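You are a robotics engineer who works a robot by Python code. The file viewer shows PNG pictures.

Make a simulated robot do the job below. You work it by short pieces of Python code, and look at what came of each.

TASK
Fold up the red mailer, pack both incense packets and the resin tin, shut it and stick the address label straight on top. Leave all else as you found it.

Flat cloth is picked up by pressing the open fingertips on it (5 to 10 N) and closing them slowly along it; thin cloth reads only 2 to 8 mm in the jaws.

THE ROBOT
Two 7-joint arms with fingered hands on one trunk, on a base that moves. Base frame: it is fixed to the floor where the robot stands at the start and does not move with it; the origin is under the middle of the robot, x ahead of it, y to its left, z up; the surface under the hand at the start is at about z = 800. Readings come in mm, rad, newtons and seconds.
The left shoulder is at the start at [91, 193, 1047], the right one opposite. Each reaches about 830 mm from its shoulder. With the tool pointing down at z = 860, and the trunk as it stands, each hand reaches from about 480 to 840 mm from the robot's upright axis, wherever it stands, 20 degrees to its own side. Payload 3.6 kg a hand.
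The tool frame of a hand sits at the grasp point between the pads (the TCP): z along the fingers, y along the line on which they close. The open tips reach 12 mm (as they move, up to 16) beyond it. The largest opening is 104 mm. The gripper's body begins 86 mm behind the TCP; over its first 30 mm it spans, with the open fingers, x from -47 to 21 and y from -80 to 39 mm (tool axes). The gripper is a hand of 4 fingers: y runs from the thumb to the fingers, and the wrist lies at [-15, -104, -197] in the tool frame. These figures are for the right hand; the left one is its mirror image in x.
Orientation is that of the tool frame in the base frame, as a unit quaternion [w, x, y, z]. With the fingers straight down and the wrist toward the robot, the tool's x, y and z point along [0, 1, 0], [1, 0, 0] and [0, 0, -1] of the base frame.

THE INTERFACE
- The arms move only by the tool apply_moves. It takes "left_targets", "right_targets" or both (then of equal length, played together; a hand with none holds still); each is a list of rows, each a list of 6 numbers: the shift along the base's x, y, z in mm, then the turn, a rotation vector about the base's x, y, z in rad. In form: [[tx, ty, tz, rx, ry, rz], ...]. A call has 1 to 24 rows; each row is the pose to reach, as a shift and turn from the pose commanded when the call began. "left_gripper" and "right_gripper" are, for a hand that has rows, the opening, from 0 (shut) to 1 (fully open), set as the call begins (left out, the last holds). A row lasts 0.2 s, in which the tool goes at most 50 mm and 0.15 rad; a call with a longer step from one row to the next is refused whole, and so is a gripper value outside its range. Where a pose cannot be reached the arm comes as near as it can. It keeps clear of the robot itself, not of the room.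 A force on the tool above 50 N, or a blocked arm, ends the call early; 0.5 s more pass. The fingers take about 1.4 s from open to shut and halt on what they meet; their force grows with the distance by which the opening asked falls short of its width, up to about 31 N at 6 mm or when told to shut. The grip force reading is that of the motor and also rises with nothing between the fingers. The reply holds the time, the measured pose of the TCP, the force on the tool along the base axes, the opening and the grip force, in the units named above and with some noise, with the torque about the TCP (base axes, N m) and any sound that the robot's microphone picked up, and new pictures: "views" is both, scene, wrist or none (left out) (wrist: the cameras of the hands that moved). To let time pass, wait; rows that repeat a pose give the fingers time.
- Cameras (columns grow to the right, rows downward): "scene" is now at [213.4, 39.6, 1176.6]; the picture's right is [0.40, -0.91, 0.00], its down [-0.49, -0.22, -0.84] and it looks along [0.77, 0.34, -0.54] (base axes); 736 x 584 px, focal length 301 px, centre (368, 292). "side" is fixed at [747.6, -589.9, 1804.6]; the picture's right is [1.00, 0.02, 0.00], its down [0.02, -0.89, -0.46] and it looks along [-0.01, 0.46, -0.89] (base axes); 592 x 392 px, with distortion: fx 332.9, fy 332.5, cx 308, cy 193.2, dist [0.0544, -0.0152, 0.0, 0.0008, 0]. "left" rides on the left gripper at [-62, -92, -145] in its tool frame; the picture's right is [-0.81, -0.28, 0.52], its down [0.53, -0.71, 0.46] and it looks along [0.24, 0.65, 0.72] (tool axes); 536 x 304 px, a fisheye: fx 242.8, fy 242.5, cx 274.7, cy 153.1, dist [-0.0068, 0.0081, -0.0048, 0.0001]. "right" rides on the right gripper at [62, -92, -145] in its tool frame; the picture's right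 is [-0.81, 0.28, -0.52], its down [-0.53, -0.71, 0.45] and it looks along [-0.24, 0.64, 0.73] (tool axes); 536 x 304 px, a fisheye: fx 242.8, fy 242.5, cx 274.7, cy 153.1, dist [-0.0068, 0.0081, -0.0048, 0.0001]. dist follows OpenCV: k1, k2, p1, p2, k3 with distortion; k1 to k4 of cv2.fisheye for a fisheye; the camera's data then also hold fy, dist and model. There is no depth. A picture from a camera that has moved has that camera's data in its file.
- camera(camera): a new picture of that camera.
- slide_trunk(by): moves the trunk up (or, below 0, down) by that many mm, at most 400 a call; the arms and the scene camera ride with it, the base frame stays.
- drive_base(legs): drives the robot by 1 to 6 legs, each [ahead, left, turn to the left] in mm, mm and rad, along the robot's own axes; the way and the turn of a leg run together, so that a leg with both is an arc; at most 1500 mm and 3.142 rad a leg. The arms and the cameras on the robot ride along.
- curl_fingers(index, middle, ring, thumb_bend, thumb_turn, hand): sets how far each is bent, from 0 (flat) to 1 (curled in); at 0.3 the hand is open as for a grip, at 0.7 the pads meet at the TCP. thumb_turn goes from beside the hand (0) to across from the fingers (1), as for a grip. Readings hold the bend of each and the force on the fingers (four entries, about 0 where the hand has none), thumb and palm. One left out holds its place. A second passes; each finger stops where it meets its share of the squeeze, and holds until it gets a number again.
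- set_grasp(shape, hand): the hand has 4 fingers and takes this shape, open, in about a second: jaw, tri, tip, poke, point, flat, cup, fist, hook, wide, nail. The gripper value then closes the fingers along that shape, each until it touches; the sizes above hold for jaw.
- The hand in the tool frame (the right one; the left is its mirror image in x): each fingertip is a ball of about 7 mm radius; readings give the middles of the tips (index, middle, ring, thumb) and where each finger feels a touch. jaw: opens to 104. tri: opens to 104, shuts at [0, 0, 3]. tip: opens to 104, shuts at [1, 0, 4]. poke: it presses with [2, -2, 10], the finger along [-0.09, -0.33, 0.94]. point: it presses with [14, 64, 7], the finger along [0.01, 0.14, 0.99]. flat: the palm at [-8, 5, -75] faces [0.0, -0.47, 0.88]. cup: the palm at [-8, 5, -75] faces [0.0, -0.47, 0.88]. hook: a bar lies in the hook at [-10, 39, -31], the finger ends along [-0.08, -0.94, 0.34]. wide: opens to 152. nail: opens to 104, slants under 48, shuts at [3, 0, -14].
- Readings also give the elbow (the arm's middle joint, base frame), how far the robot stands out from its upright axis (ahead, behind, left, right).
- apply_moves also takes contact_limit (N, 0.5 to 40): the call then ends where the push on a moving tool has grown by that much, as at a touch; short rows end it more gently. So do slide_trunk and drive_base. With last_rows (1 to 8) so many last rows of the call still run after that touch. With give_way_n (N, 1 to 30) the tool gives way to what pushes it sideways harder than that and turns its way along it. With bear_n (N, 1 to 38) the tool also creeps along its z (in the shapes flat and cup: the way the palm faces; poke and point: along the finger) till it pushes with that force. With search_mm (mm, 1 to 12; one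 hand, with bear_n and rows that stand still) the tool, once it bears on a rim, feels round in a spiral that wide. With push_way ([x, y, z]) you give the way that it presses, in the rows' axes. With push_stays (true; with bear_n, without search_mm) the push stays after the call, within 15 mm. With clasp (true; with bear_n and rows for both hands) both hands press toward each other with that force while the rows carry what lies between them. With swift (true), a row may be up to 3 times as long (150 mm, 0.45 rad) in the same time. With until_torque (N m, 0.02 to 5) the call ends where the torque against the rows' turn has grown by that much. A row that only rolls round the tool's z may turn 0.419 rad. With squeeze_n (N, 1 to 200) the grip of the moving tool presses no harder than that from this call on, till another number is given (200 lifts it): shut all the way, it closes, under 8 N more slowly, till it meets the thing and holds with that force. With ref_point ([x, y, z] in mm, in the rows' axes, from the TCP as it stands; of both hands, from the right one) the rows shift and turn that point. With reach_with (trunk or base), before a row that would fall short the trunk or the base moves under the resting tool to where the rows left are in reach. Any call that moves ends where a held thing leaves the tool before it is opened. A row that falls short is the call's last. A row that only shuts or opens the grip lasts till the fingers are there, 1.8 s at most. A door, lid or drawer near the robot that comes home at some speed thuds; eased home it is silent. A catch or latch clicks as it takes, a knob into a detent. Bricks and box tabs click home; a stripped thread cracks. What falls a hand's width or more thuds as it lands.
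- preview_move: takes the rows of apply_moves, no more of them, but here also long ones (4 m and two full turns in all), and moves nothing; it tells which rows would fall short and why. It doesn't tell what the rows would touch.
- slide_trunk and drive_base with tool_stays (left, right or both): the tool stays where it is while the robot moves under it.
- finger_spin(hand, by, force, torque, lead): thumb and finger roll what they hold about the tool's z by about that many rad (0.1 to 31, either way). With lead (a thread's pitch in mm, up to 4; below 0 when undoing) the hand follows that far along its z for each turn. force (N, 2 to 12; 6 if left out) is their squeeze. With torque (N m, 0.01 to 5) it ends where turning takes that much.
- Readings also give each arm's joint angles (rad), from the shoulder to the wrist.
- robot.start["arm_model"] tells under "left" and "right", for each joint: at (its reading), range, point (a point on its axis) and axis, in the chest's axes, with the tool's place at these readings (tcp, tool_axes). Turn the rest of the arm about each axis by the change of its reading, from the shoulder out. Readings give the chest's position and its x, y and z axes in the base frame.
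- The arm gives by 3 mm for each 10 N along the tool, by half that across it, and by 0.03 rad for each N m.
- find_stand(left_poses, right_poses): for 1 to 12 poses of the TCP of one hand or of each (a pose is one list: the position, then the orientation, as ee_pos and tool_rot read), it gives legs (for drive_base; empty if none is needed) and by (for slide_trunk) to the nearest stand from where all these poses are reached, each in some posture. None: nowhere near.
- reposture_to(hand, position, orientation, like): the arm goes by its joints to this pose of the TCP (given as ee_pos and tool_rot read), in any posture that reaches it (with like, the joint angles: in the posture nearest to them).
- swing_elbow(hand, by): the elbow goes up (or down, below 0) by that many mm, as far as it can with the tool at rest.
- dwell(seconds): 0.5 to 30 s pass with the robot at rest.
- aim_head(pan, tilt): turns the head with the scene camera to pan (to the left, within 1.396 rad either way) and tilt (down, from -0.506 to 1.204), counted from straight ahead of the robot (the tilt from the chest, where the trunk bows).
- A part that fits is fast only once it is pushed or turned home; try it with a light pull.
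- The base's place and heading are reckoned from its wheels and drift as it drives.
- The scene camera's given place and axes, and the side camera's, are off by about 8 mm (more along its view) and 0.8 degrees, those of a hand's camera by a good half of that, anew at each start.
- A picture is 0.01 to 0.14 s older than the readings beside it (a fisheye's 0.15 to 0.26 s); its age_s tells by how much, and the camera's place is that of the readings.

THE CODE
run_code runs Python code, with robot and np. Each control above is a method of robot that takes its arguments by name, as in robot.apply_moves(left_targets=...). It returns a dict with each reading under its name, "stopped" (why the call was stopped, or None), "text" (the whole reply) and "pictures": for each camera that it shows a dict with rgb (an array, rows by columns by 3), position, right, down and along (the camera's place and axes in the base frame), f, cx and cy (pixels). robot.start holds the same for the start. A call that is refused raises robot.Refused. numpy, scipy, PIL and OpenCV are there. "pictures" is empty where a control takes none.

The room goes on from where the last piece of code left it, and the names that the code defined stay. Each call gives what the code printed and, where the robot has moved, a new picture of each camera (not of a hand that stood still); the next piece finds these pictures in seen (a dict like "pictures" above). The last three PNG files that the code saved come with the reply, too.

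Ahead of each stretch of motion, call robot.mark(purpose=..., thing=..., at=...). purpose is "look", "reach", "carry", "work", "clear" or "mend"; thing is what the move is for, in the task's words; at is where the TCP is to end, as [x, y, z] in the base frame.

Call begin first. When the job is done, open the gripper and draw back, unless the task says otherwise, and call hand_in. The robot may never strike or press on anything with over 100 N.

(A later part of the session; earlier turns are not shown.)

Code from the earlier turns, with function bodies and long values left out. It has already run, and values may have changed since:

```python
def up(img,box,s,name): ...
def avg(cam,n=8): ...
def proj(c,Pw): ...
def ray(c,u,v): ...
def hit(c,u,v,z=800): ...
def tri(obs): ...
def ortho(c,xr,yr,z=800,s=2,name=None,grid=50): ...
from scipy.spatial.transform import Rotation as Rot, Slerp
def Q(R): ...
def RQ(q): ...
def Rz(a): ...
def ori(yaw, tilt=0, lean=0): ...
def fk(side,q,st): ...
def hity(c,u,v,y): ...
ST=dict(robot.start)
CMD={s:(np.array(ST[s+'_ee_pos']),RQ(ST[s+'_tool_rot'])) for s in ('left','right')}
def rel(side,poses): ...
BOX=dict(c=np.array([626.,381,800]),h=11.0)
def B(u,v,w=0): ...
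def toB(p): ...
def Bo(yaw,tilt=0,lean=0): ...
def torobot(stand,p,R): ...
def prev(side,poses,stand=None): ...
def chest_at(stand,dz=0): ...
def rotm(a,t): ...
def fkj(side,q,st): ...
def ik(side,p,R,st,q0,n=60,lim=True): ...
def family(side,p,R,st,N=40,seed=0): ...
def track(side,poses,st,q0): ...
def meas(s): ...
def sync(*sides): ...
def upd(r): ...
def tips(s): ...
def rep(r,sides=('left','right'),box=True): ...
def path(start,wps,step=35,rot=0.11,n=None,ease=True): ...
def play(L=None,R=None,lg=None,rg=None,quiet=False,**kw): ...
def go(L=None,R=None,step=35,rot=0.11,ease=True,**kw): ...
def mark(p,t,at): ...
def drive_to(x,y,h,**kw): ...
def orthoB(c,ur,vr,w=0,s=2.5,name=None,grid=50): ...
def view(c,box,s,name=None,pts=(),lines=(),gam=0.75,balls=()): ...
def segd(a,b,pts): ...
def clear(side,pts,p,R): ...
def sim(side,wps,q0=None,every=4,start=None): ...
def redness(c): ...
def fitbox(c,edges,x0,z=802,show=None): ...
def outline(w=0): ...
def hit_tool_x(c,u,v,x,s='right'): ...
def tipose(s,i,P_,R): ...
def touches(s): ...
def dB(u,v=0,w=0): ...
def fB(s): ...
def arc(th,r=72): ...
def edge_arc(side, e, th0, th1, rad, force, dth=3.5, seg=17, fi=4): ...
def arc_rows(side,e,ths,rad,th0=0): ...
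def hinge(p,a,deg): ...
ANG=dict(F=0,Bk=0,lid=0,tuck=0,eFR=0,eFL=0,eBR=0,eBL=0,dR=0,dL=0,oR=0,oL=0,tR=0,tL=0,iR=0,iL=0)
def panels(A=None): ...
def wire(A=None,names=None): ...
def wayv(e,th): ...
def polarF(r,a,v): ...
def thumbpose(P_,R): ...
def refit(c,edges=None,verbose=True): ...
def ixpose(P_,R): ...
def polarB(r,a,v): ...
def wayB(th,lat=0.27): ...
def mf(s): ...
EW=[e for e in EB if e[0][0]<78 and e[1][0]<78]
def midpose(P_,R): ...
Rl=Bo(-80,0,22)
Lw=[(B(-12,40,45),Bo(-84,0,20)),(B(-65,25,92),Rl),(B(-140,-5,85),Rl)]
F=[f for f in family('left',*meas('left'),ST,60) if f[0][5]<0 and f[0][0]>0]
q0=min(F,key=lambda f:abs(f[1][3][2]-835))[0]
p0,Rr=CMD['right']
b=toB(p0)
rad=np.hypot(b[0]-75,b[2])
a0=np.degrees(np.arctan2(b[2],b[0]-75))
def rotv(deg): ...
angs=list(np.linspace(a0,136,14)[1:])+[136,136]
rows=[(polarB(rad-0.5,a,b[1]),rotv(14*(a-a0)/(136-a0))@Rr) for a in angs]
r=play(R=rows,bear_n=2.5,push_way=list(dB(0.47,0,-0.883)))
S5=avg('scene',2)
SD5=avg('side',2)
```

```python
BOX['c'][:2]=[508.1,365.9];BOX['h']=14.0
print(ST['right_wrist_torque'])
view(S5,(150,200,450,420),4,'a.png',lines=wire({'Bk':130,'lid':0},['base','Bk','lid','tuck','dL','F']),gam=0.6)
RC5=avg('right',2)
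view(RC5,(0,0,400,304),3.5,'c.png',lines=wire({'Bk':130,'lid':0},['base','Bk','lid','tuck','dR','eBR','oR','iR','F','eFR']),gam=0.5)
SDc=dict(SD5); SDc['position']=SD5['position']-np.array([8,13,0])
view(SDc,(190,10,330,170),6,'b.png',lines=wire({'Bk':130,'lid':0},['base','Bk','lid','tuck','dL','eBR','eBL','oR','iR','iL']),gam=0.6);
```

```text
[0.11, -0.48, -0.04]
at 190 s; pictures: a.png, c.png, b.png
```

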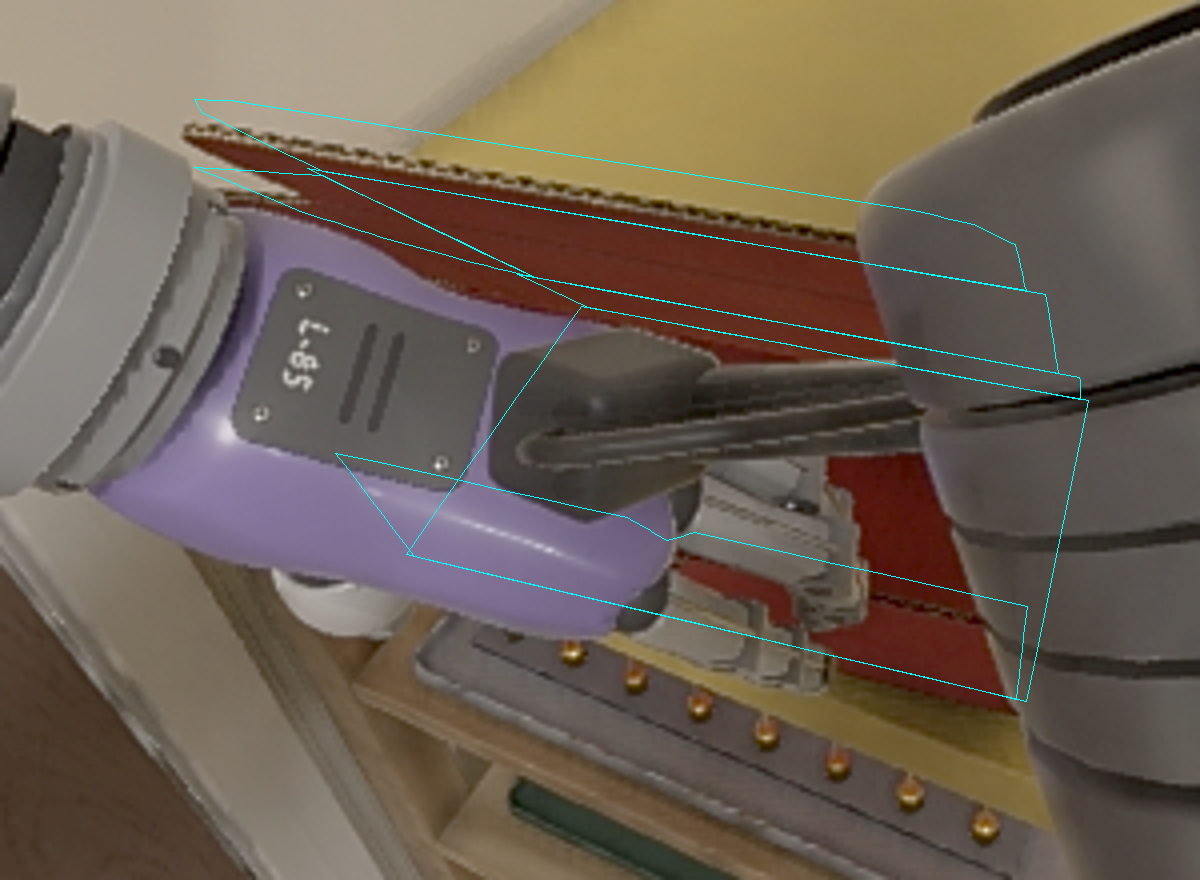

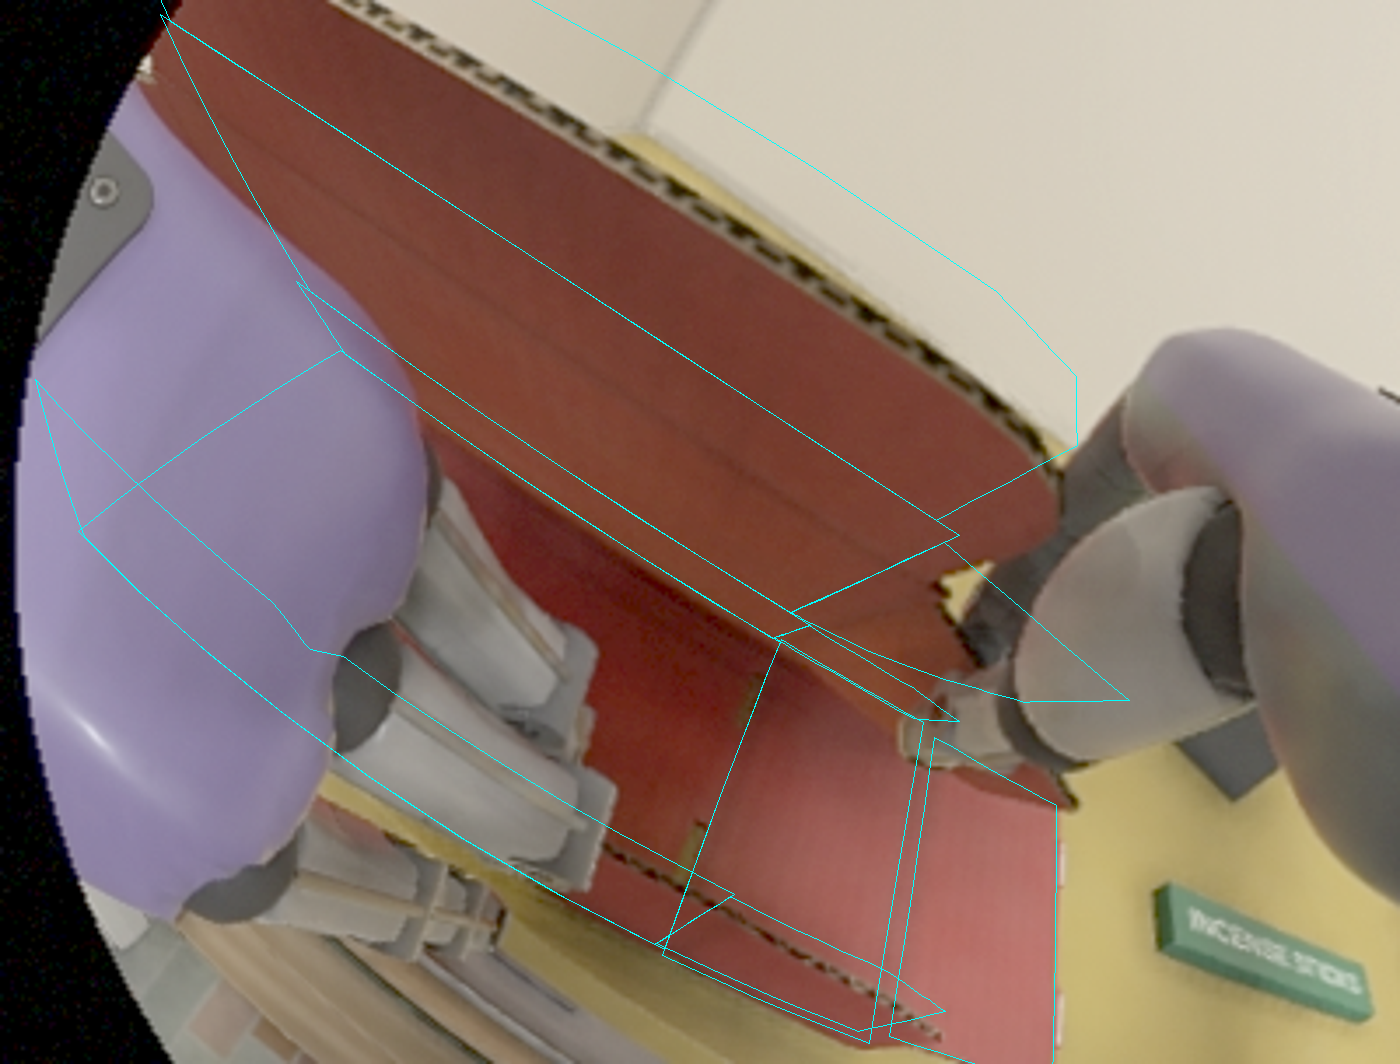

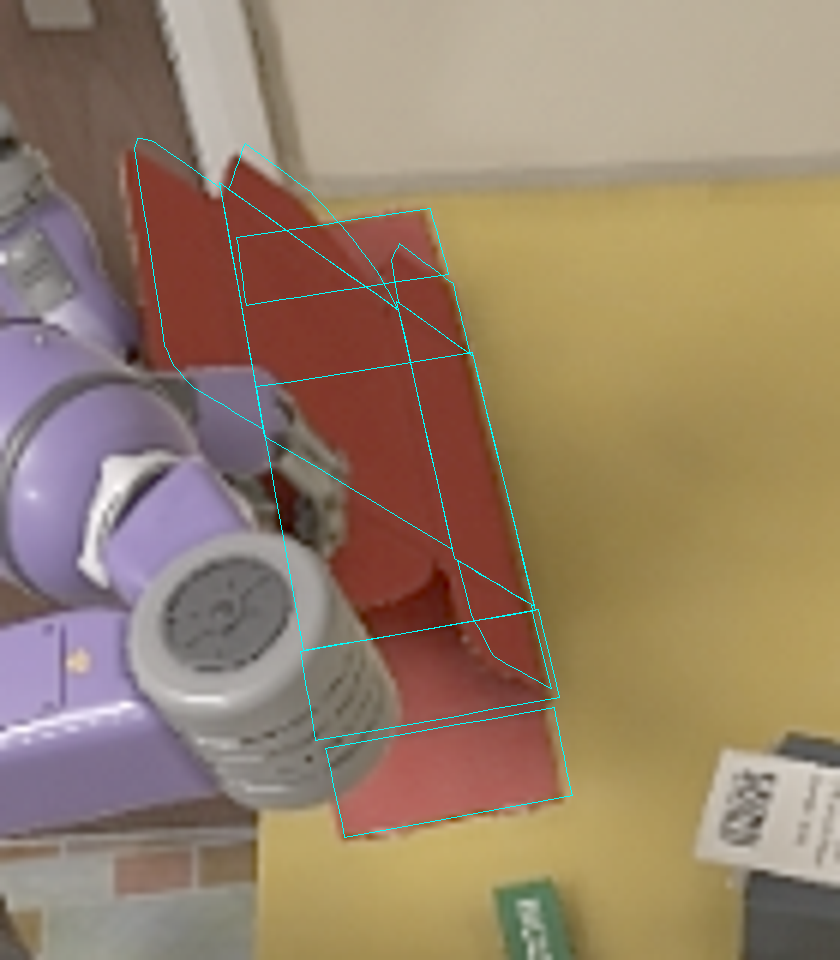

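```python
p0,Rr=CMD['right']; b=toB(p0); rad=np.hypot(b[0]-75,b[2]); a0=np.degrees(np.arctan2(b[2],b[0]-75)); print(rad,a0)
N=16; ss=np.arange(1,N+1)/N
angs=a0+(80-a0)*ss
tl=np.interp(angs,[80,102,136],[-30,-12,0])
rows=[(polarB(rad+(180.3-rad)*min(1,s*2),a,b[1]),rotv(t)@Rr) for a,t,s in zip(angs,tl,ss)]
print(prev('right',rows).split('\n')[0]); print(rows[-1][1][:,2])
mark('work','back wall of the mailer',rows[-1][0])
r=play(R=rows+[rows[-1]],bear_n=1.5,push_way=list(dB(0.2,0,-0.98)))
print(touches('right'),fB('right'),ST['right_wrist_torque'])
S5=avg('scene',2)
view(S5,(150,50,560,420),3,'a.png',lines=wire({'Bk':80,'lid':0},['base','Bk','lid','tuck','dR','dL','eBR','eBL','oR','iR']),balls=tips('right'),gam=0.6);
```

```text
184.79092443966098 135.24804919018746
every row is in reach
[-0.17 -0.05 -0.98]
  >> right joints allow a turn about the tool's z of: [1.396, -0.873]
 right: t=193.7 p=[642.1 261.6 977.1] box=[ 104.8 -133.6  175.1] err=[0. 0. 0.] 0.000 F=[0.6, 0.5, 3.3] gap=0.1 g=15.1 ff=[11.2, 4.4, 0.1, 0.0, 15.6, 0.0]
     q=[2.41, 0.508, -1.433, 1.477, -1.815, 1.669, -1.972] elbow=[534.1, -42.1, 1116.7]
     right_touch [[6.2, -2.4, 1.9], [-10.3, -3.5, -0.7], None, [0.8, -4.9, 5.3]]
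[array([ 102.1, -127.4,  173.7]), array([ 101.5, -143.9,  176.5]), None, array([  98.9, -132.8,  170.9])] [0.7 0.3 3.3] [-0.06, 0.1, -0.01]
at 194 s; pictures: scene, right, side, a.png
```

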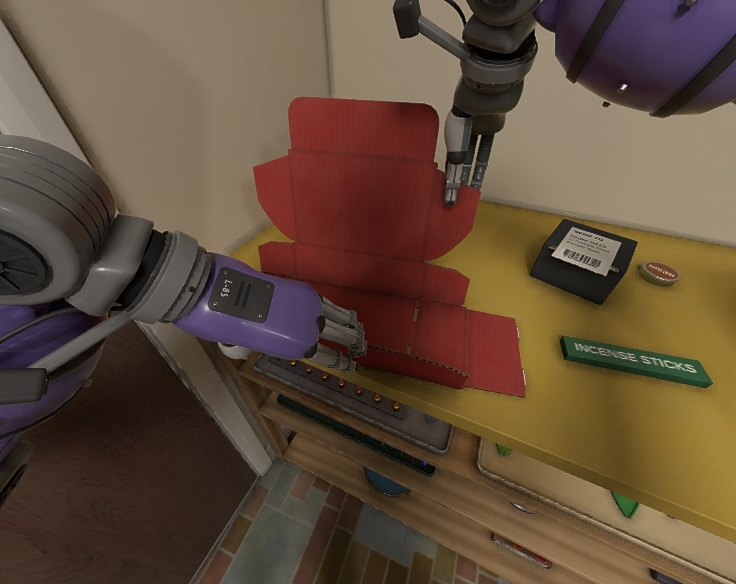

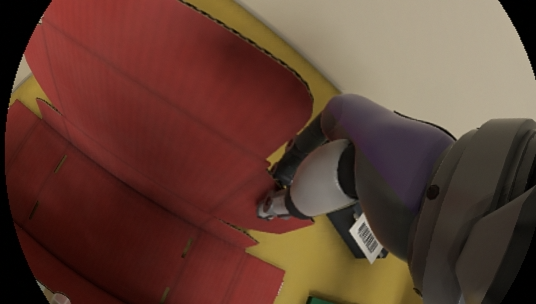

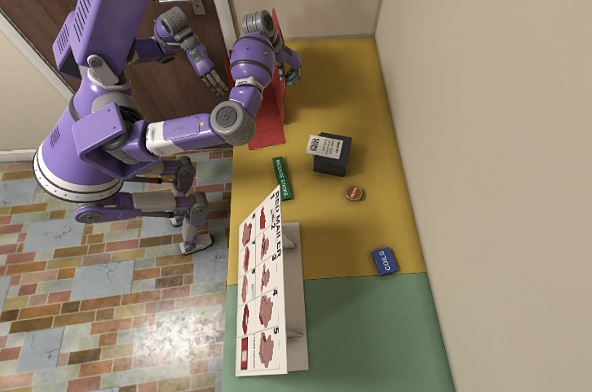

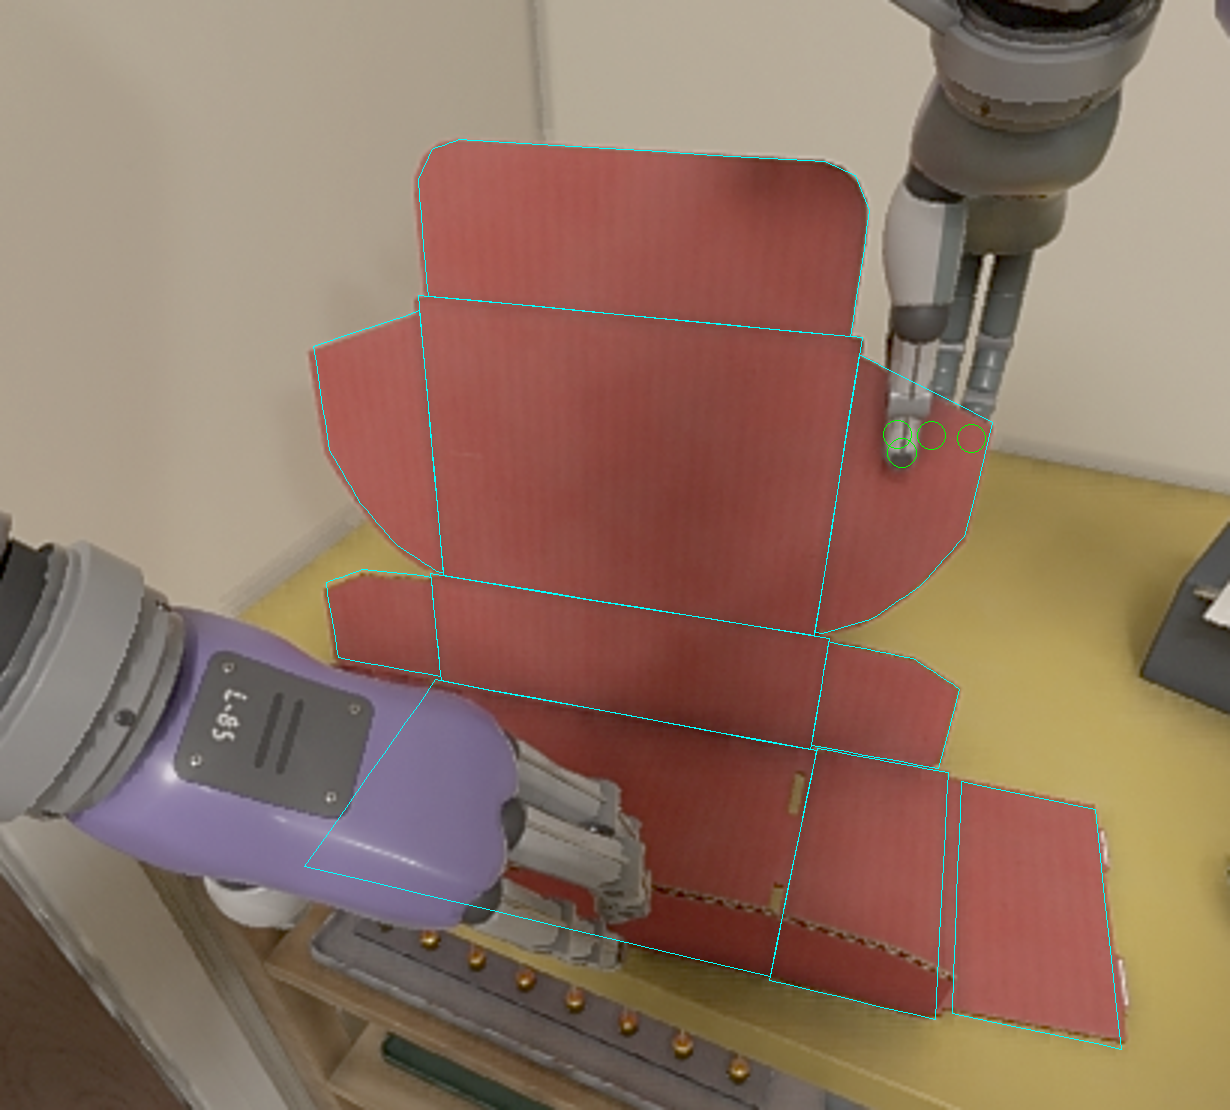

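```python
import inspect
ANG['Bk']=80
cs=avg('scene'); cd=avg('side')
view(cs,(0,0,736,584),1.6,'a.png',lines=wire())
view(cd,(120,0,420,200),3.6,'b.png')
cr=avg('right',4); view(cr,(0,0,536,304),2,'c.png')
print({k:ST[k] for k in ST if k not in('text',)})
```

```text
3.2, -0.1], [-9.9, 2.1, -1.6], [-27.8, 10.2, -0.4], [1.5, -10.1, 4.7]], 'right_joint angles': [2.41, 0.508, -1.433, 1.477, -1.815, 1.669, -1.972], 'right_elbow': [534.1, -42.1, 1116.7], 'trunk travel left (down, up)': [-274.0, 262.0], 'robot x, y, heading': [56.2, 67.9, 0.485], 'stands out': [664.0, 288.0, 442.0, 389.0], 'chest position': [124.0, 103.4, 1058.6], 'chest axes': [[0.7213, 0.3781, -0.5803], [-0.4643, 0.8857, -0.0001], [0.514, 0.2695, 0.8144]], 'head pan, tilt': [0.03, 0.75], 'pictures': {'scene': {'position': array([ 213.4,   39.6, 1176.6]), 'right': array([ 0.4 , -0.91,  0.  ]), 'down': array([-0.49, -0.22, -0.84]), 'along': array([ 0.77,  0.34, -0.54]), 'f': 301.1, 'cx': 368.0, 'cy': 292.0, 'age_s': 0.018, 'rgb': array([[[ 83,  81,  80],
        [ 85,  82,  80],
        [ 87,  83,  82],
        ...,
        [160, 149, 127],
        [160, 149, 127],
        [160, 149, 127]],

       [[ 79,  75,  74],
        [ 82,  78,  77],
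        [ 84,  80,  79],
        ...,
        [161, 149, 126],
        [161, 149, 127],
        [160, 148, 127]],

       [[ 78,  74,  72],
        [ 79,  76,  74],
        [ 81,  78,  76],
        ...,
        [161, 148, 126],
        [160, 147, 125],
        [160, 148, 126]],

       ...,

       [[ 54,  38,  29],
        [ 54,  38,  29],
        [ 55,  39,  30],
        ...,
        [ 36,  33,  30],
        [ 40,  39,  37],
        [ 22,  20,  20]],

       [[ 49,  35,  26],
        [ 51,  36,  26],
        [ 54,  39,  30],
        ...,
        [ 29,  27,  22],
        [ 37,  35,  33],
        [ 39,  36,  35]],

       [[ 44,  30,  23],
        [ 48,  33,  25],
        [ 51,  35,  27],
        ...,
        [ 26,  23,  18],
        [ 32,  30,  27],
        [ 42,  39,  38]]], shape=(584, 736, 3), dtype=uint8)}, 'right': {'position': array([ 398.1,  -68.8, 1187.2]), 'right': array([ 0.27, -0.81,  0.52]), 'down': array([-0.71, -0.53, -0.46]), 'along': array([ 0.65, -0.24, -0.72]), 'f': 242.8, 'cx': 274.7, 'cy': 153.1, 'fy': 242.5, 'dist': array([-0.01,  0.01, -0.  ,  0.  ]), 'model': 'fisheye', 'age_s': 0.235, 'rgb': array([[[0, 0, 0],
        [0, 0, 0],
        [1, 0, 1],
        ...,
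        [0, 0, 0],
        [0, 0, 0],
        [0, 0, 0]],

       [[0, 0, 0],
        [1, 1, 1],
        [1, 0, 1],
        ...,
        [0, 1, 0],
        [0, 0, 0],
        [0, 0, 0]],

       [[0, 0, 0],
        [0, 0, 0],
        [1, 1, 1],
        ...,
        [0, 0, 0],
        [0, 0, 0],
        [0, 0, 0]],

       ...,

       [[0, 0, 0],
        [0, 0, 0],
        [0, 0, 0],
        ...,
        [0, 0, 0],
        [0, 0, 1],
        [0, 0, 0]],

       [[0, 2, 1],
        [0, 2, 1],
        [0, 1, 0],
        ...,
        [1, 1, 1],
        [0, 0, 0],
        [0, 0, 0]],

       [[0, 0, 0],
        [0, 0, 1],
        [0, 0, 0],
        ...,
        [0, 1, 0],
        [0, 1, 0],
        [0, 0, 0]]], shape=(304, 536, 3), dtype=uint8)}, 'left': {'position': array([ 332. ,  199.6, 1148.4]), 'right': array([-0.28, -0.81, -0.52]), 'down': array([-0.71,  0.53, -0.45]), 'along': array([ 0.64,  0.24, -0.73]), 'f': 242.8, 'cx': 274.7, 'cy': 153.1, 'fy': 242.5, 'dist': array([-0.01,  0.01, -0.  ,  0.  ]), 'model': 'fisheye', 'age_s': 0.196, 'rgb': array([[[0, 0, 0],
        [0, 0, 0],
        [0, 0, 0],
        ...,
        [0, 1, 0],
        [1, 1, 1],
        [1, 1, 2]],

       [[0, 0, 0],
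        [0, 0, 0],
        [0, 0, 0],
        ...,
        [0, 0, 0],
        [1, 1, 1],
        [0, 0, 0]],

       [[0, 0, 0],
        [0, 0, 0],
        [0, 0, 0],
        ...,
        [1, 0, 0],
        [0, 0, 1],
        [0, 0, 0]],

       ...,

       [[0, 0, 0],
        [0, 0, 0],
        [0, 1, 0],
        ...,
        [1, 0, 0],
        [1, 1, 0],
        [0, 0, 0]],

       [[0, 0, 0],
        [0, 0, 0],
        [0, 1, 0],
        ...,
        [0, 0, 0],
        [0, 1, 0],
        [1, 2, 0]],

       [[0, 0, 0],
        [1, 0, 0],
        [0, 0, 0],
        ...,
        [1, 1, 0],
        [0, 0, 0],
        [0, 2, 0]]], shape=(304, 536, 3), dtype=uint8)}, 'side': {'position': array([ 747.6, -589.9, 1804.6]), 'right': array([1.  , 0.02, 0.  ]), 'down': array([ 0.02, -0.89, -0.46]), 'along': array([-0.01,  0.46, -0.89]), 'f': 332.9, 'cx': 308.0, 'cy': 193.2, 'fy': 332.5, 'dist': array([ 0.05, -0.02,  0.  ,  0.  ,  0.  ]), 'model': 'radial', 'age_s': 0.073, 'rgb': array([[[ 95,  68,  58],
        [ 94,  67,  57],
        [101,  75,  63],
        ...,
        [187, 173, 150],
        [187, 172, 148],
        [187, 171, 148]],

       [[ 93,  67,  57],
        [ 94,  67,  56],
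        [ 95,  69,  58],
        ...,
        [187, 172, 149],
        [187, 173, 149],
        [188, 172, 149]],

       [[ 90,  64,  53],
        [ 92,  66,  55],
        [ 94,  68,  57],
        ...,
        [185, 170, 147],
        [188, 173, 150],
        [187, 172, 148]],

       ...,

       [[173, 155, 132],
        [174, 155, 133],
        [175, 157, 134],
        ...,
        [179, 166, 145],
        [178, 166, 145],
        [178, 166, 145]],

       [[181, 166, 141],
        [175, 159, 133],
        [172, 157, 129],
        ...,
        [178, 166, 145],
        [178, 166, 145],
        [178, 166, 145]],

       [[159, 143, 114],
        [151, 135, 104],
        [150, 134, 100],
        ...,
        [179, 166, 145],
        [179, 167, 145],
        [177, 165, 142]]], shape=(392, 592, 3), dtype=uint8)}}, 'arm_model': {'left': {'at': [1.67272, 1.08088, -0.26564, 2.34223, 1.35909, -2.00818, 0.89082], 'range': [[-1.15192, 2.96706], [-0.40143, 2.56563], [-2.56563, 2.56563], [0.03491, 2.51327], [-2.86234, 2.86234], [-2.00713, 2.00713], [-3.00197, 3.00197]], 'point': [[20.0, 124.6, 0.0], [20.0, 192.6, 0.0], [63.8, 275.2, 4.5], [169.9, 464.3, 43.6], [161.0, 415.4, 126.5], [115.7, 277.6, 258.1], [168.1, 277.6, 241.4]], 'axis': [[0.0, -1.0, 0.0], [-0.1017, 0.0, 0.9948], [-0.468, -0.8824, -0.0478], [0.8738, -0.454, -0.1745], [0.2315, 0.7037, -0.6717], [-0.2346, -0.6297, -0.7406], [-0.9533, -0.0001, 0.302]], 'slides': [False, False, False, False, False, False, False], 'tcp': [315.1, 262.6, 157.9], 'tool_axes': [[-0.0004, 1.0, -0.0011], [0.8149, 0.001, 0.5796], [0.5796, -0.0006, -0.8149]]}, 'right': {'at': [2.19964, 0.69412, -0.86917, 2.07886, -1.89473, 2.00608, -2.00119], 'range': [[-1.15192, 2.96706], [-0.40143, 2.56563], [-2.56563, 2.56563], [0.03491, 2.51327], [-2.86234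, 2.86234], [-2.00713, 2.00713], [-3.00197, 3.00197]], 'point': [[20.0, -124.6, 0.0], [20.0, -192.6, 0.0], [78.2, -252.5, 42.3], [214.4, -375.1, 164.7], [203.8, -307.1, 232.6], [147.2, -145.7, 328.0], [199.7, -145.7, 311.5]], 'axis': [[0.0, -1.0, 0.0], [0.5883, 0.0, -0.8087], [0.6216, -0.6397, 0.4521], [-0.7832, -0.4961, 0.3747], [-0.2889, 0.8241, 0.4872], [-0.2727, 0.417, -0.867], [0.9539, 0.0, -0.3]], 'slides': [False, False, False, False, False, False, False], 'tcp': [346.9, -130.7, 228.2], 'tool_axes': [[-0.0001, 1.0, -0.0002], [0.8137, 0.0002, 0.5813], [0.5813, -0.0001, -0.8137]]}}, "left joints allow a turn about the tool's z of": [1.571, -0.175], 'stopped in row 5 (left hand)': "the force on the tool changed by as much as was asked; the commanded pose now lies on the row's line, as far along as the tool got", 'left_still pressing with': 24, 'left_touch': [[-9.7, 59.8, 9.1], None, None, [-3.4, -66.9, 6.9]], 'left_mean force': [0.13, 0.35, 0.05], 'right_mean force': [1.32, 0.39, 4.11], "right joints allow a turn about the tool's z of": [1.396, -0.873], 'stopped in row 5 (right hand)': "the force on the tool changed by as much as was asked; the commanded pose now lies on the row's line, as far along as the tool got", 'right_touch': [[6.2, -2.4, 1.9], [-10.3, -3.5, -0.7], None, [0.8, -4.9, 5.3]], 'right_still pressing with': 4, 'stopped in row 4 (right hand)': "the force on the tool changed by as much as was asked; the commanded pose now lies on the row's line, as far along as the tool got", 'stopped in row 3 (right hand)': 'the held thing left the tool; the commanded pose is now the measured one'}
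at 194 s; pictures: a.png, b.png, c.png
```

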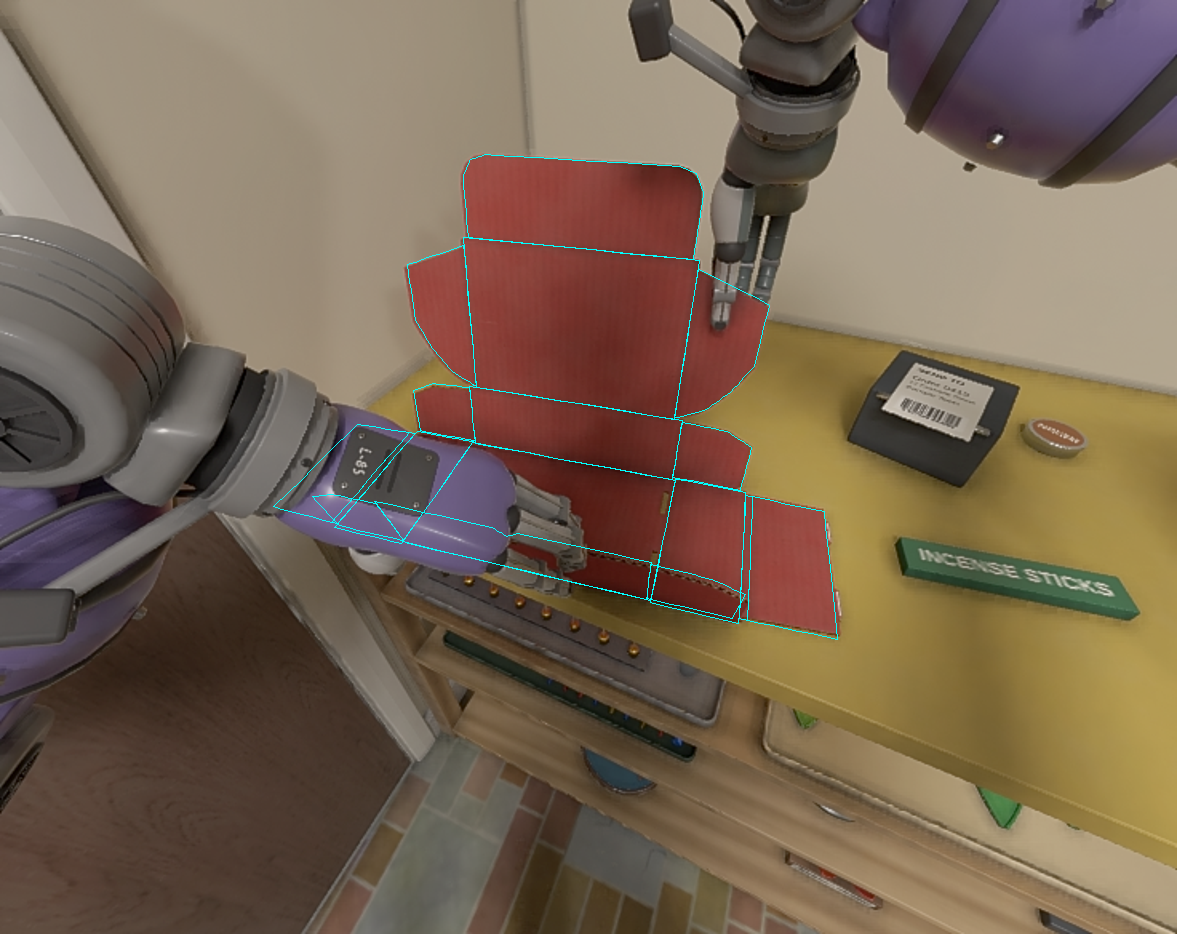

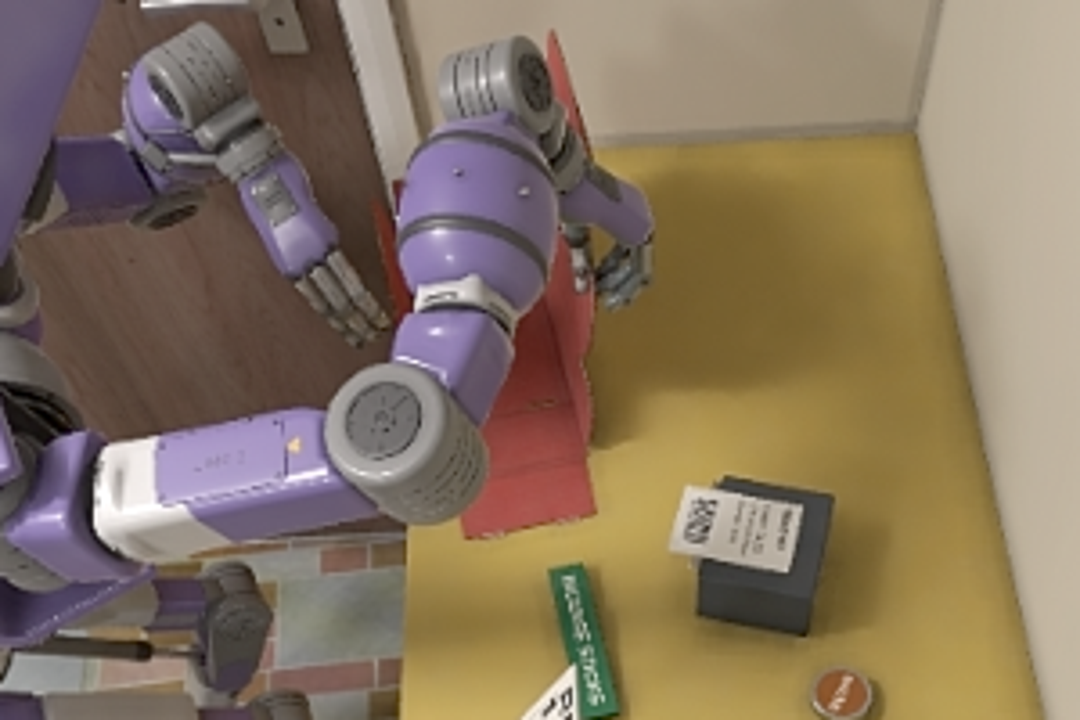

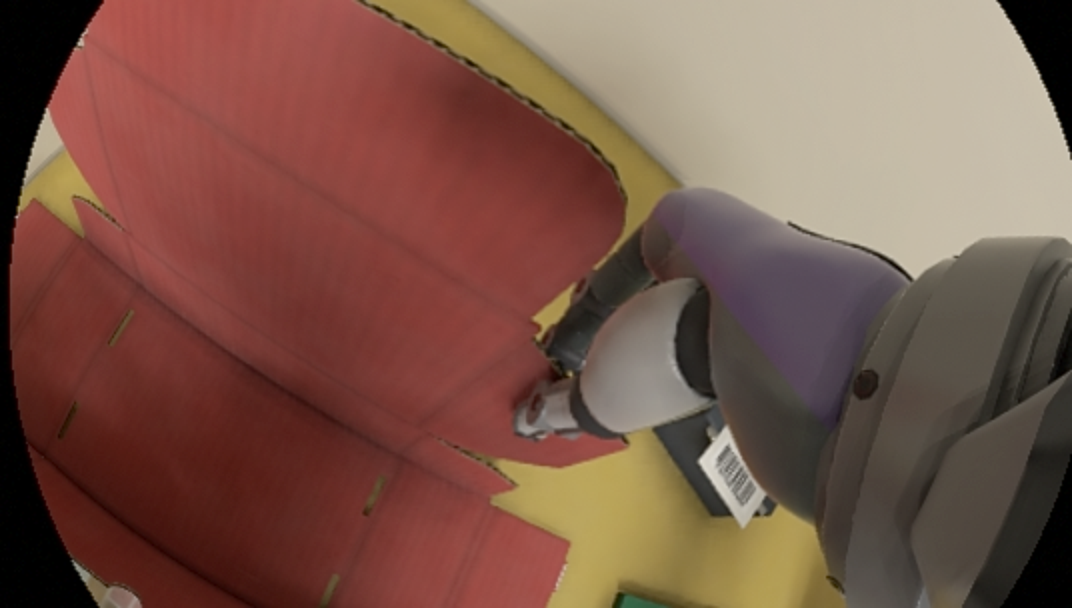

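```python
np.set_printoptions(precision=2,suppress=True,linewidth=160)
for k in ['left_fingertips','right_fingertips','left_bend','right_bend','left_shape','right_shape','left_joint angles']: print(k,ST[k])
for tl,ln in [(0,0),(10,0),(0,-15),(10,-20),(0,-30)]:
    print('left pinch',tl,ln)
    R_=Bo(0,tl,ln)
    sim('left',[(B(-110,30,105),Bo(-30,tl/2,ln/2)),(B(-85,45,100),R_),(B(-80,45,45),R_)],every=100)
```

```text
left_fingertips [[-6.1, 57.3, 2.6], [11.3, 59.0, 4.0], [27.5, 59.3, 1.5], [0.3, -60.3, 2.0]]
right_fingertips [[4.9, 3.2, -0.1], [-9.9, 2.1, -1.6], [-27.8, 10.2, -0.4], [1.5, -10.1, 4.7]]
left_bend [0.31, 0.3, 0.3, 0.3, 0.97]
right_bend [0.72, 0.73, 0.68, 0.7, 1.0]
left_shape jaw
right_shape fingers
left_joint angles [1.292, 0.634, -0.367, 2.44, 1.358, -1.686, -0.497]
left pinch 0 0
0 True [ 1.3   0.63 -0.37  2.45  1.33 -1.69 -0.43] el [130. 523. 864.] {'card': 532, 'handle': 71, 'block': 402, 'wall': 20, 'table': 999}
17 True [ 1.32  0.62 -0.57  2.36  0.7  -1.86  0.75] el [138. 519. 862.] {'card': 588, 'handle': 91, 'block': 393, 'wall': 25, 'table': 94}
left pinch 10 0
0 True [ 1.29  0.63 -0.36  2.45  1.34 -1.69 -0.43] el [128. 522. 863.] {'card': 533, 'handle': 70, 'block': 402, 'wall': 20, 'table': 999}
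17 True [ 1.15  0.62 -0.5   2.48  0.51 -1.75  0.69] el [108. 505. 835.] {'card': 589, 'handle': 106, 'block': 401, 'wall': 36, 'table': 93}
left pinch 0 -15
0 True [ 1.3   0.63 -0.36  2.45  1.34 -1.69 -0.43] el [130. 522. 863.] {'card': 533, 'handle': 70, 'block': 401, 'wall': 20, 'table': 999}
17 True [ 1.15  0.62 -0.32  2.32  0.87 -1.71  0.71] el [105. 507. 837.] {'card': 605, 'handle': 68, 'block': 410, 'wall': 33, 'table': 88}
left pinch 10 -20
0 True [ 1.29  0.63 -0.36  2.44  1.35 -1.69 -0.44] el [128. 522. 863.] {'card': 533, 'handle': 69, 'block': 402, 'wall': 20, 'table': 999}
17 True [ 0.93  0.6  -0.16  2.4   0.83 -1.51  0.6 ] el [ 64. 483. 808.] {'card': 609, 'handle': 82, 'block': 422, 'wall': 54, 'table': 83}
left pinch 0 -30
0 True [ 1.3   0.63 -0.36  2.44  1.35 -1.69 -0.44] el [130. 522. 863.] {'card': 533, 'handle': 70, 'block': 401, 'wall': 20, 'table': 999}
19 True [ 1.    0.6  -0.13  2.25  1.05 -1.56  0.67] el [ 77. 492. 817.] {'card': 617, 'handle': 58, 'block': 425, 'wall': 46, 'table': 76}
at 194 s; pictures: none, as the robot has not moved
```

```python
WT=np.array([[6,85,-13],[-11,85,-12],[-28,85,-15],[0,-84,-13.]])
def wpose(i,P_,R,T=None): 
    T=WT if T is None else T
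    return (np.asarray(P_)-R@T[i],R)
R2=Bo(78,-5,0)
P2=wpose(0,B(106,-195,70),R2)
fam=family('right',*P2,ST,N=60)
for q,pts in sorted(fam,key=lambda a:(np.sign(a[0][5]),a[1][3][2])):
    print(q,pts[3].round(0),clear('right',pts,*P2))
```

```text
[ 1.47  0.52 -0.14  1.57  1.13 -1.95 -0.69] [497. -90. 889.] {'card': 56, 'handle': 567, 'block': 57, 'wall': 501, 'table': 14}
[ 1.48  0.56 -0.19  1.57  1.17 -1.91 -0.67] [ 498. -100.  894.] {'card': 47, 'handle': 567, 'block': 57, 'wall': 501, 'table': 19}
[-1.14  2.13  1.92  1.57  1.78 -1.29 -0.61] [ 510. -194. 1021.] {'card': 26, 'handle': 567, 'block': 57, 'wall': 501, 'table': 104}
[-0.75  2.11  1.36  1.57  2.02 -1.08 -0.69] [ 507. -198. 1079.] {'card': 39, 'handle': 567, 'block': 57, 'wall': 501, 'table': 104}
[ 2.4   1.03 -1.79  1.57  2.02 -1.08 -0.69] [ 507. -198. 1079.] {'card': 39, 'handle': 567, 'block': 57, 'wall': 501, 'table': 104}
[ 2.52  1.01 -1.96  1.57  2.11 -1.02 -0.73] [ 506. -195. 1098.] {'card': 45, 'handle': 567, 'block': 57, 'wall': 501, 'table': 104}
[ 2.76  0.92 -2.33  1.57  2.35 -0.88 -0.86] [ 501. -182. 1140.] {'card': 66, 'handle': 567, 'block': 57, 'wall': 501, 'table': 104}
[-0.31  2.28  0.67  1.57  2.47 -0.83 -0.94] [ 498. -172. 1159.] {'card': 76, 'handle': 567, 'block': 57, 'wall': 501, 'table': 104}
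[-0.3   2.28  0.66  1.57  2.48 -0.83 -0.94] [ 498. -172. 1160.] {'card': 77, 'handle': 567, 'block': 57, 'wall': 501, 'table': 104}
[ 2.66 -0.34  2.17  1.57 -1.58 -1.5  -2.23] [ 436.  141. 1169.] {'card': 176, 'handle': 420, 'block': 57, 'wall': 427, 'table': 104}
[-0.19  2.41  0.42  1.57  2.77 -0.75 -1.14] [ 491. -147. 1193.] {'card': 90, 'handle': 567, 'block': 57, 'wall': 501, 'table': 104}
[ 2.85 -0.16  2.5   1.57 -1.85 -1.23 -2.19] [ 443.   91. 1218.] {'card': 176, 'handle': 483, 'block': 57, 'wall': 478, 'table': 104}
[ 1.46  0.46 -0.07  1.57 -2.09  2.01  2.42] [494. -75. 882.] {'card': 69, 'handle': 567, 'block': 57, 'wall': 501, 'table': 7}
[ 1.46  0.48 -0.09  1.57 -2.07  1.99  2.43] [495. -79. 884.] {'card': 66, 'handle': 567, 'block': 57, 'wall': 501, 'table': 9}
[ 1.64  0.85 -0.63  1.57 -1.64  1.58  2.55] [ 508. -164.  952.] {'card': 13, 'handle': 567, 'block': 57, 'wall': 501, 'table': 77}
[ 1.8   0.95 -0.92  1.57 -1.49  1.43  2.55] [ 509. -184.  988.] {'card': 20, 'handle': 567, 'block': 57, 'wall': 501, 'table': 104}
[ 1.9   0.99 -1.07  1.57 -1.42  1.36  2.54] [ 510. -190. 1005.] {'card': 25, 'handle': 567, 'block': 57, 'wall': 501, 'table': 104}
[ 2.33  1.03 -1.69  1.57 -1.16  1.12  2.47] [ 508. -198. 1070.] {'card': 36, 'handle': 567, 'block': 57, 'wall': 501, 'table': 104}
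[-0.73  2.12  1.33  1.57 -1.11  1.07  2.45] [ 507. -198. 1082.] {'card': 40, 'handle': 567, 'block': 57, 'wall': 501, 'table': 104}
[ 2.42  1.02 -1.81  1.57 -1.11  1.07  2.45] [ 507. -198. 1082.] {'card': 40, 'handle': 567, 'block': 57, 'wall': 501, 'table': 104}
[-0.65  2.13  1.22  1.57 -1.05  1.03  2.42] [ 506. -196. 1094.] {'card': 44, 'handle': 567, 'block': 57, 'wall': 501, 'table': 104}
[-0.54  2.16  1.06  1.57 -0.97  0.98  2.38] [ 504. -192. 1111.] {'card': 50, 'handle': 567, 'block': 57, 'wall': 501, 'table': 104}
[-0.42  2.2   0.87  1.57 -0.84  0.9   2.31] [ 502. -185. 1133.] {'card': 61, 'handle': 567, 'block': 57, 'wall': 501, 'table': 104}
[-0.35  2.25  0.75  1.57 -0.74  0.86  2.25] [ 500. -178. 1148.] {'card': 71, 'handle': 567, 'block': 57, 'wall': 501, 'table': 104}
[ 2.6  -0.38  2.07  1.57  1.63  1.58  0.92] [ 435.  151. 1152.] {'card': 176, 'handle': 407, 'block': 57, 'wall': 417, 'table': 104}
[-0.33  2.26  0.71  1.57 -0.71  0.84  2.23] [ 499. -176. 1153.] {'card': 74, 'handle': 567, 'block': 57, 'wall': 501, 'table': 104}
[-0.32  2.27  0.7   1.57 -0.7   0.84  2.22] [ 499. -175. 1155.] {'card': 75, 'handle': 567, 'block': 57, 'wall': 501, 'table': 104}
[-0.28  2.3   0.61  1.57 -0.61  0.81  2.17] [ 497. -168. 1166.] {'card': 79, 'handle': 567, 'block': 57, 'wall': 501, 'table': 104}
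[ 2.88  0.82 -2.56  1.57 -0.58  0.8   2.14] [ 496. -165. 1171.] {'card': 80, 'handle': 567, 'block': 57, 'wall': 501, 'table': 104}
[ 2.76 -0.26  2.33  1.57  1.44  1.38  0.92] [ 438.  120. 1194.] {'card': 176, 'handle': 448, 'block': 57, 'wall': 448, 'table': 104}
[ 2.79 -0.23  2.38  1.57  1.4   1.33  0.93] [ 440.  111. 1203.] {'card': 176, 'handle': 459, 'block': 57, 'wall': 457, 'table': 104}
[-0.13  2.57  0.2   1.57 -0.01  0.71  1.74] [ 483. -112. 1222.] {'card': 108, 'handle': 567, 'block': 57, 'wall': 501, 'table': 104}
at 194 s; pictures: none, as the robot has not moved
```

```python
from matplotlib.path import Path as MPath
```

```text
Traceback (most recent call last):
  File "code74", line 2, in <module>
    from matplotlib.path import Path as MPath
ModuleNotFoundError: No module named 'matplotlib'
at 194 s; pictures: none, as the robot has not moved
```

```python
def boxpts(A=None,names=None,n=9):
    out=[]
    for nm,P_ in panels(A).items():
        if names and nm not in names: continue
        c=P_.mean(0); L=np.vstack([P_,P_[:1]])
        for i in range(len(P_)):
            for t in np.linspace(0,1,max(2,int(np.linalg.norm(L[i+1]-L[i])/10))):
                e=L[i]+(L[i+1]-L[i])*t
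                for s_ in (1,.8,.6,.4,.2): out.append(B(*(c+(e-c)*s_)))
    return np.array(out)
def handcaps(side,p,R,T,pts=None):
    sx=1 if side=='right' else -1
    f=lambda a:p+R@(np.array(a,float)*[sx,1,1])
    caps=[]
    for i,x in enumerate((10,-12,-34)):
        caps.append((f([x,36,-82]),p+R@T[i],10)); caps.append((f([x,30,-82]),f([-12,-40,-130]),20))
    caps.append((f([0,-55,-100]),f([0,-58,-55]),20)); caps.append((f([0,-58,-55]),p+R@T[3],10))
    caps.append((f([-13,-40,-130]),f([-15,-104,-197]),45)); caps.append((f([62,-92,-145]),f([62,-95,-150]),25))
    if pts is not None: caps+= [(pts[5],pts[6],52),(pts[3],pts[4],60),(pts[4]+(pts[5]-pts[4])*0.45,pts[4]+(pts[5]-pts[4])*0.46,78)]
    return caps
def hclear(caps,O): return round(min(segd(a,b,O)-r for a,b,r in caps))
BP=boxpts()
P1=(B(100,-215,190),Bo(5,-8,0))
q1=sim('right',[P1],every=100)
R2=Bo(58,-5,0); P2=wpose(0,B(108,-200,85),R2)
fam=[f_ for f_ in family('right',*P2,ST,N=120) if f_[0][5]<0 and f_[0][0]>1 and f_[0][2]<0]
for q,pts in sorted(fam,key=lambda a:a[1][3][2]): print(q,pts[3].round(0),clear('right',pts,*P2))
q2=min(fam,key=lambda a:abs(a[1][3][2]-1110))[0]
for t in np.linspace(0,1,11):
    q=q1+(q2-q1)*t; p,R,pts,_=fkj('right',q,ST)
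    ln=P1[0]+(P2[0]-P1[0])*t
    print(round(t,1),p.round(0),round(np.linalg.norm(p-ln)),'el',pts[3].round(0),clear('right',pts,p,R),'box',hclear(handcaps('right',p,R,WT,pts),BP))
```

```text
0 True [ 2.41  0.6  -1.42  1.56 -1.82  1.66 -2.01] el [ 534.  -70. 1112.] {'card': 104, 'handle': 451, 'block': 192, 'wall': 396, 'table': 224}
2 True [ 2.42  0.77 -1.4   1.69 -1.81  1.63 -2.11] el [ 528. -124. 1108.] {'card': 74, 'handle': 502, 'block': 182, 'wall': 452, 'table': 232}
[ 1.38  0.52 -0.08  1.84  1.01 -1.97 -0.28] [483. -98. 870.] {'card': 52, 'handle': 557, 'block': 86, 'wall': 506, 'table': -5}
[ 1.43  0.74 -0.31  1.84  1.21 -1.75 -0.17] [ 492. -153.  906.] {'card': 14, 'handle': 557, 'block': 86, 'wall': 506, 'table': 31}
[ 1.5   0.86 -0.47  1.84  1.31 -1.62 -0.12] [ 494. -178.  933.] {'card': 10, 'handle': 557, 'block': 86, 'wall': 506, 'table': 58}
[ 1.51  0.87 -0.48  1.84  1.32 -1.61 -0.12] [ 495. -179.  934.] {'card': 10, 'handle': 557, 'block': 86, 'wall': 506, 'table': 59}
[ 1.53  0.9  -0.53  1.84  1.34 -1.58 -0.11] [ 495. -185.  942.] {'card': 12, 'handle': 557, 'block': 86, 'wall': 506, 'table': 67}
[ 1.56  0.92 -0.57  1.84  1.36 -1.55 -0.11] [ 495. -189.  948.] {'card': 14, 'handle': 557, 'block': 86, 'wall': 506, 'table': 73}
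[ 1.73  1.04 -0.84  1.84  1.47 -1.39 -0.08] [ 496. -210.  986.] {'card': 29, 'handle': 557, 'block': 86, 'wall': 506, 'table': 111}
[ 2.31  1.14 -1.59  1.84  1.69 -1.08 -0.09] [ 492. -227. 1065.] {'card': 47, 'handle': 557, 'block': 86, 'wall': 506, 'table': 119}
[ 2.52  1.13 -1.86  1.84  1.76 -0.99 -0.1 ] [ 489. -227. 1091.] {'card': 57, 'handle': 557, 'block': 86, 'wall': 506, 'table': 119}
[ 2.64  1.1  -2.02  1.84  1.81 -0.93 -0.12] [ 487. -225. 1107.] {'card': 63, 'handle': 557, 'block': 86, 'wall': 506, 'table': 119}
[ 2.77  1.07 -2.2   1.84  1.89 -0.85 -0.15] [ 484. -221. 1127.] {'card': 71, 'handle': 557, 'block': 86, 'wall': 506, 'table': 119}
[ 2.78  1.07 -2.2   1.84  1.89 -0.85 -0.15] [ 484. -221. 1128.] {'card': 71, 'handle': 557, 'block': 86, 'wall': 506, 'table': 119}
[ 2.97  0.97 -2.48  1.84  2.05 -0.71 -0.23] [ 478. -208. 1165.] {'card': 81, 'handle': 557, 'block': 86, 'wall': 506, 'table': 119}
0.0 [657. 181. 992.] 0 el [ 528. -124. 1108.] {'card': 74, 'handle': 502, 'block': 182, 'wall': 452, 'table': 232} box 69
0.1 [593. 236. 993.] 88 el [ 526. -135. 1110.] {'card': 72, 'handle': 454, 'block': 191, 'wall': 419, 'table': 222} box 10
0.2 [ 540.  279. 1031.] 170 el [ 522. -145. 1111.] {'card': 72, 'handle': 416, 'block': 222, 'wall': 393, 'table': 227} box 13
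0.3 [ 524.  308. 1093.] 237 el [ 519. -155. 1112.] {'card': 72, 'handle': 409, 'block': 231, 'wall': 376, 'table': 237} box 40
0.4 [ 553.  321. 1153.] 281 el [ 515. -166. 1113.] {'card': 73, 'handle': 409, 'block': 224, 'wall': 369, 'table': 238} box 44
0.5 [ 619.  314. 1183.] 298 el [ 511. -176. 1113.] {'card': 74, 'handle': 429, 'block': 218, 'wall': 374, 'table': 238} box 34
0.6 [ 697.  288. 1167.] 286 el [ 507. -186. 1113.] {'card': 77, 'handle': 462, 'block': 212, 'wall': 389, 'table': 238} box 21
0.7 [ 754.  247. 1105.] 246 el [ 503. -196. 1112.] {'card': 78, 'handle': 499, 'block': 206, 'wall': 415, 'table': 237} box 35
0.8 [ 765.  200. 1016.] 181 el [ 498. -206. 1111.] {'card': 72, 'handle': 531, 'block': 144, 'wall': 445, 'table': 216} box 48
0.9 [724. 153. 932.] 96 el [ 493. -215. 1109.] {'card': 67, 'handle': 551, 'block': 88, 'wall': 477, 'table': 153} box 34
1.0 [640. 115. 881.] 0 el [ 487. -225. 1107.] {'card': 63, 'handle': 557, 'block': 86, 'wall': 506, 'table': 119} box 33
at 194 s; pictures: none, as the robot has not moved
```

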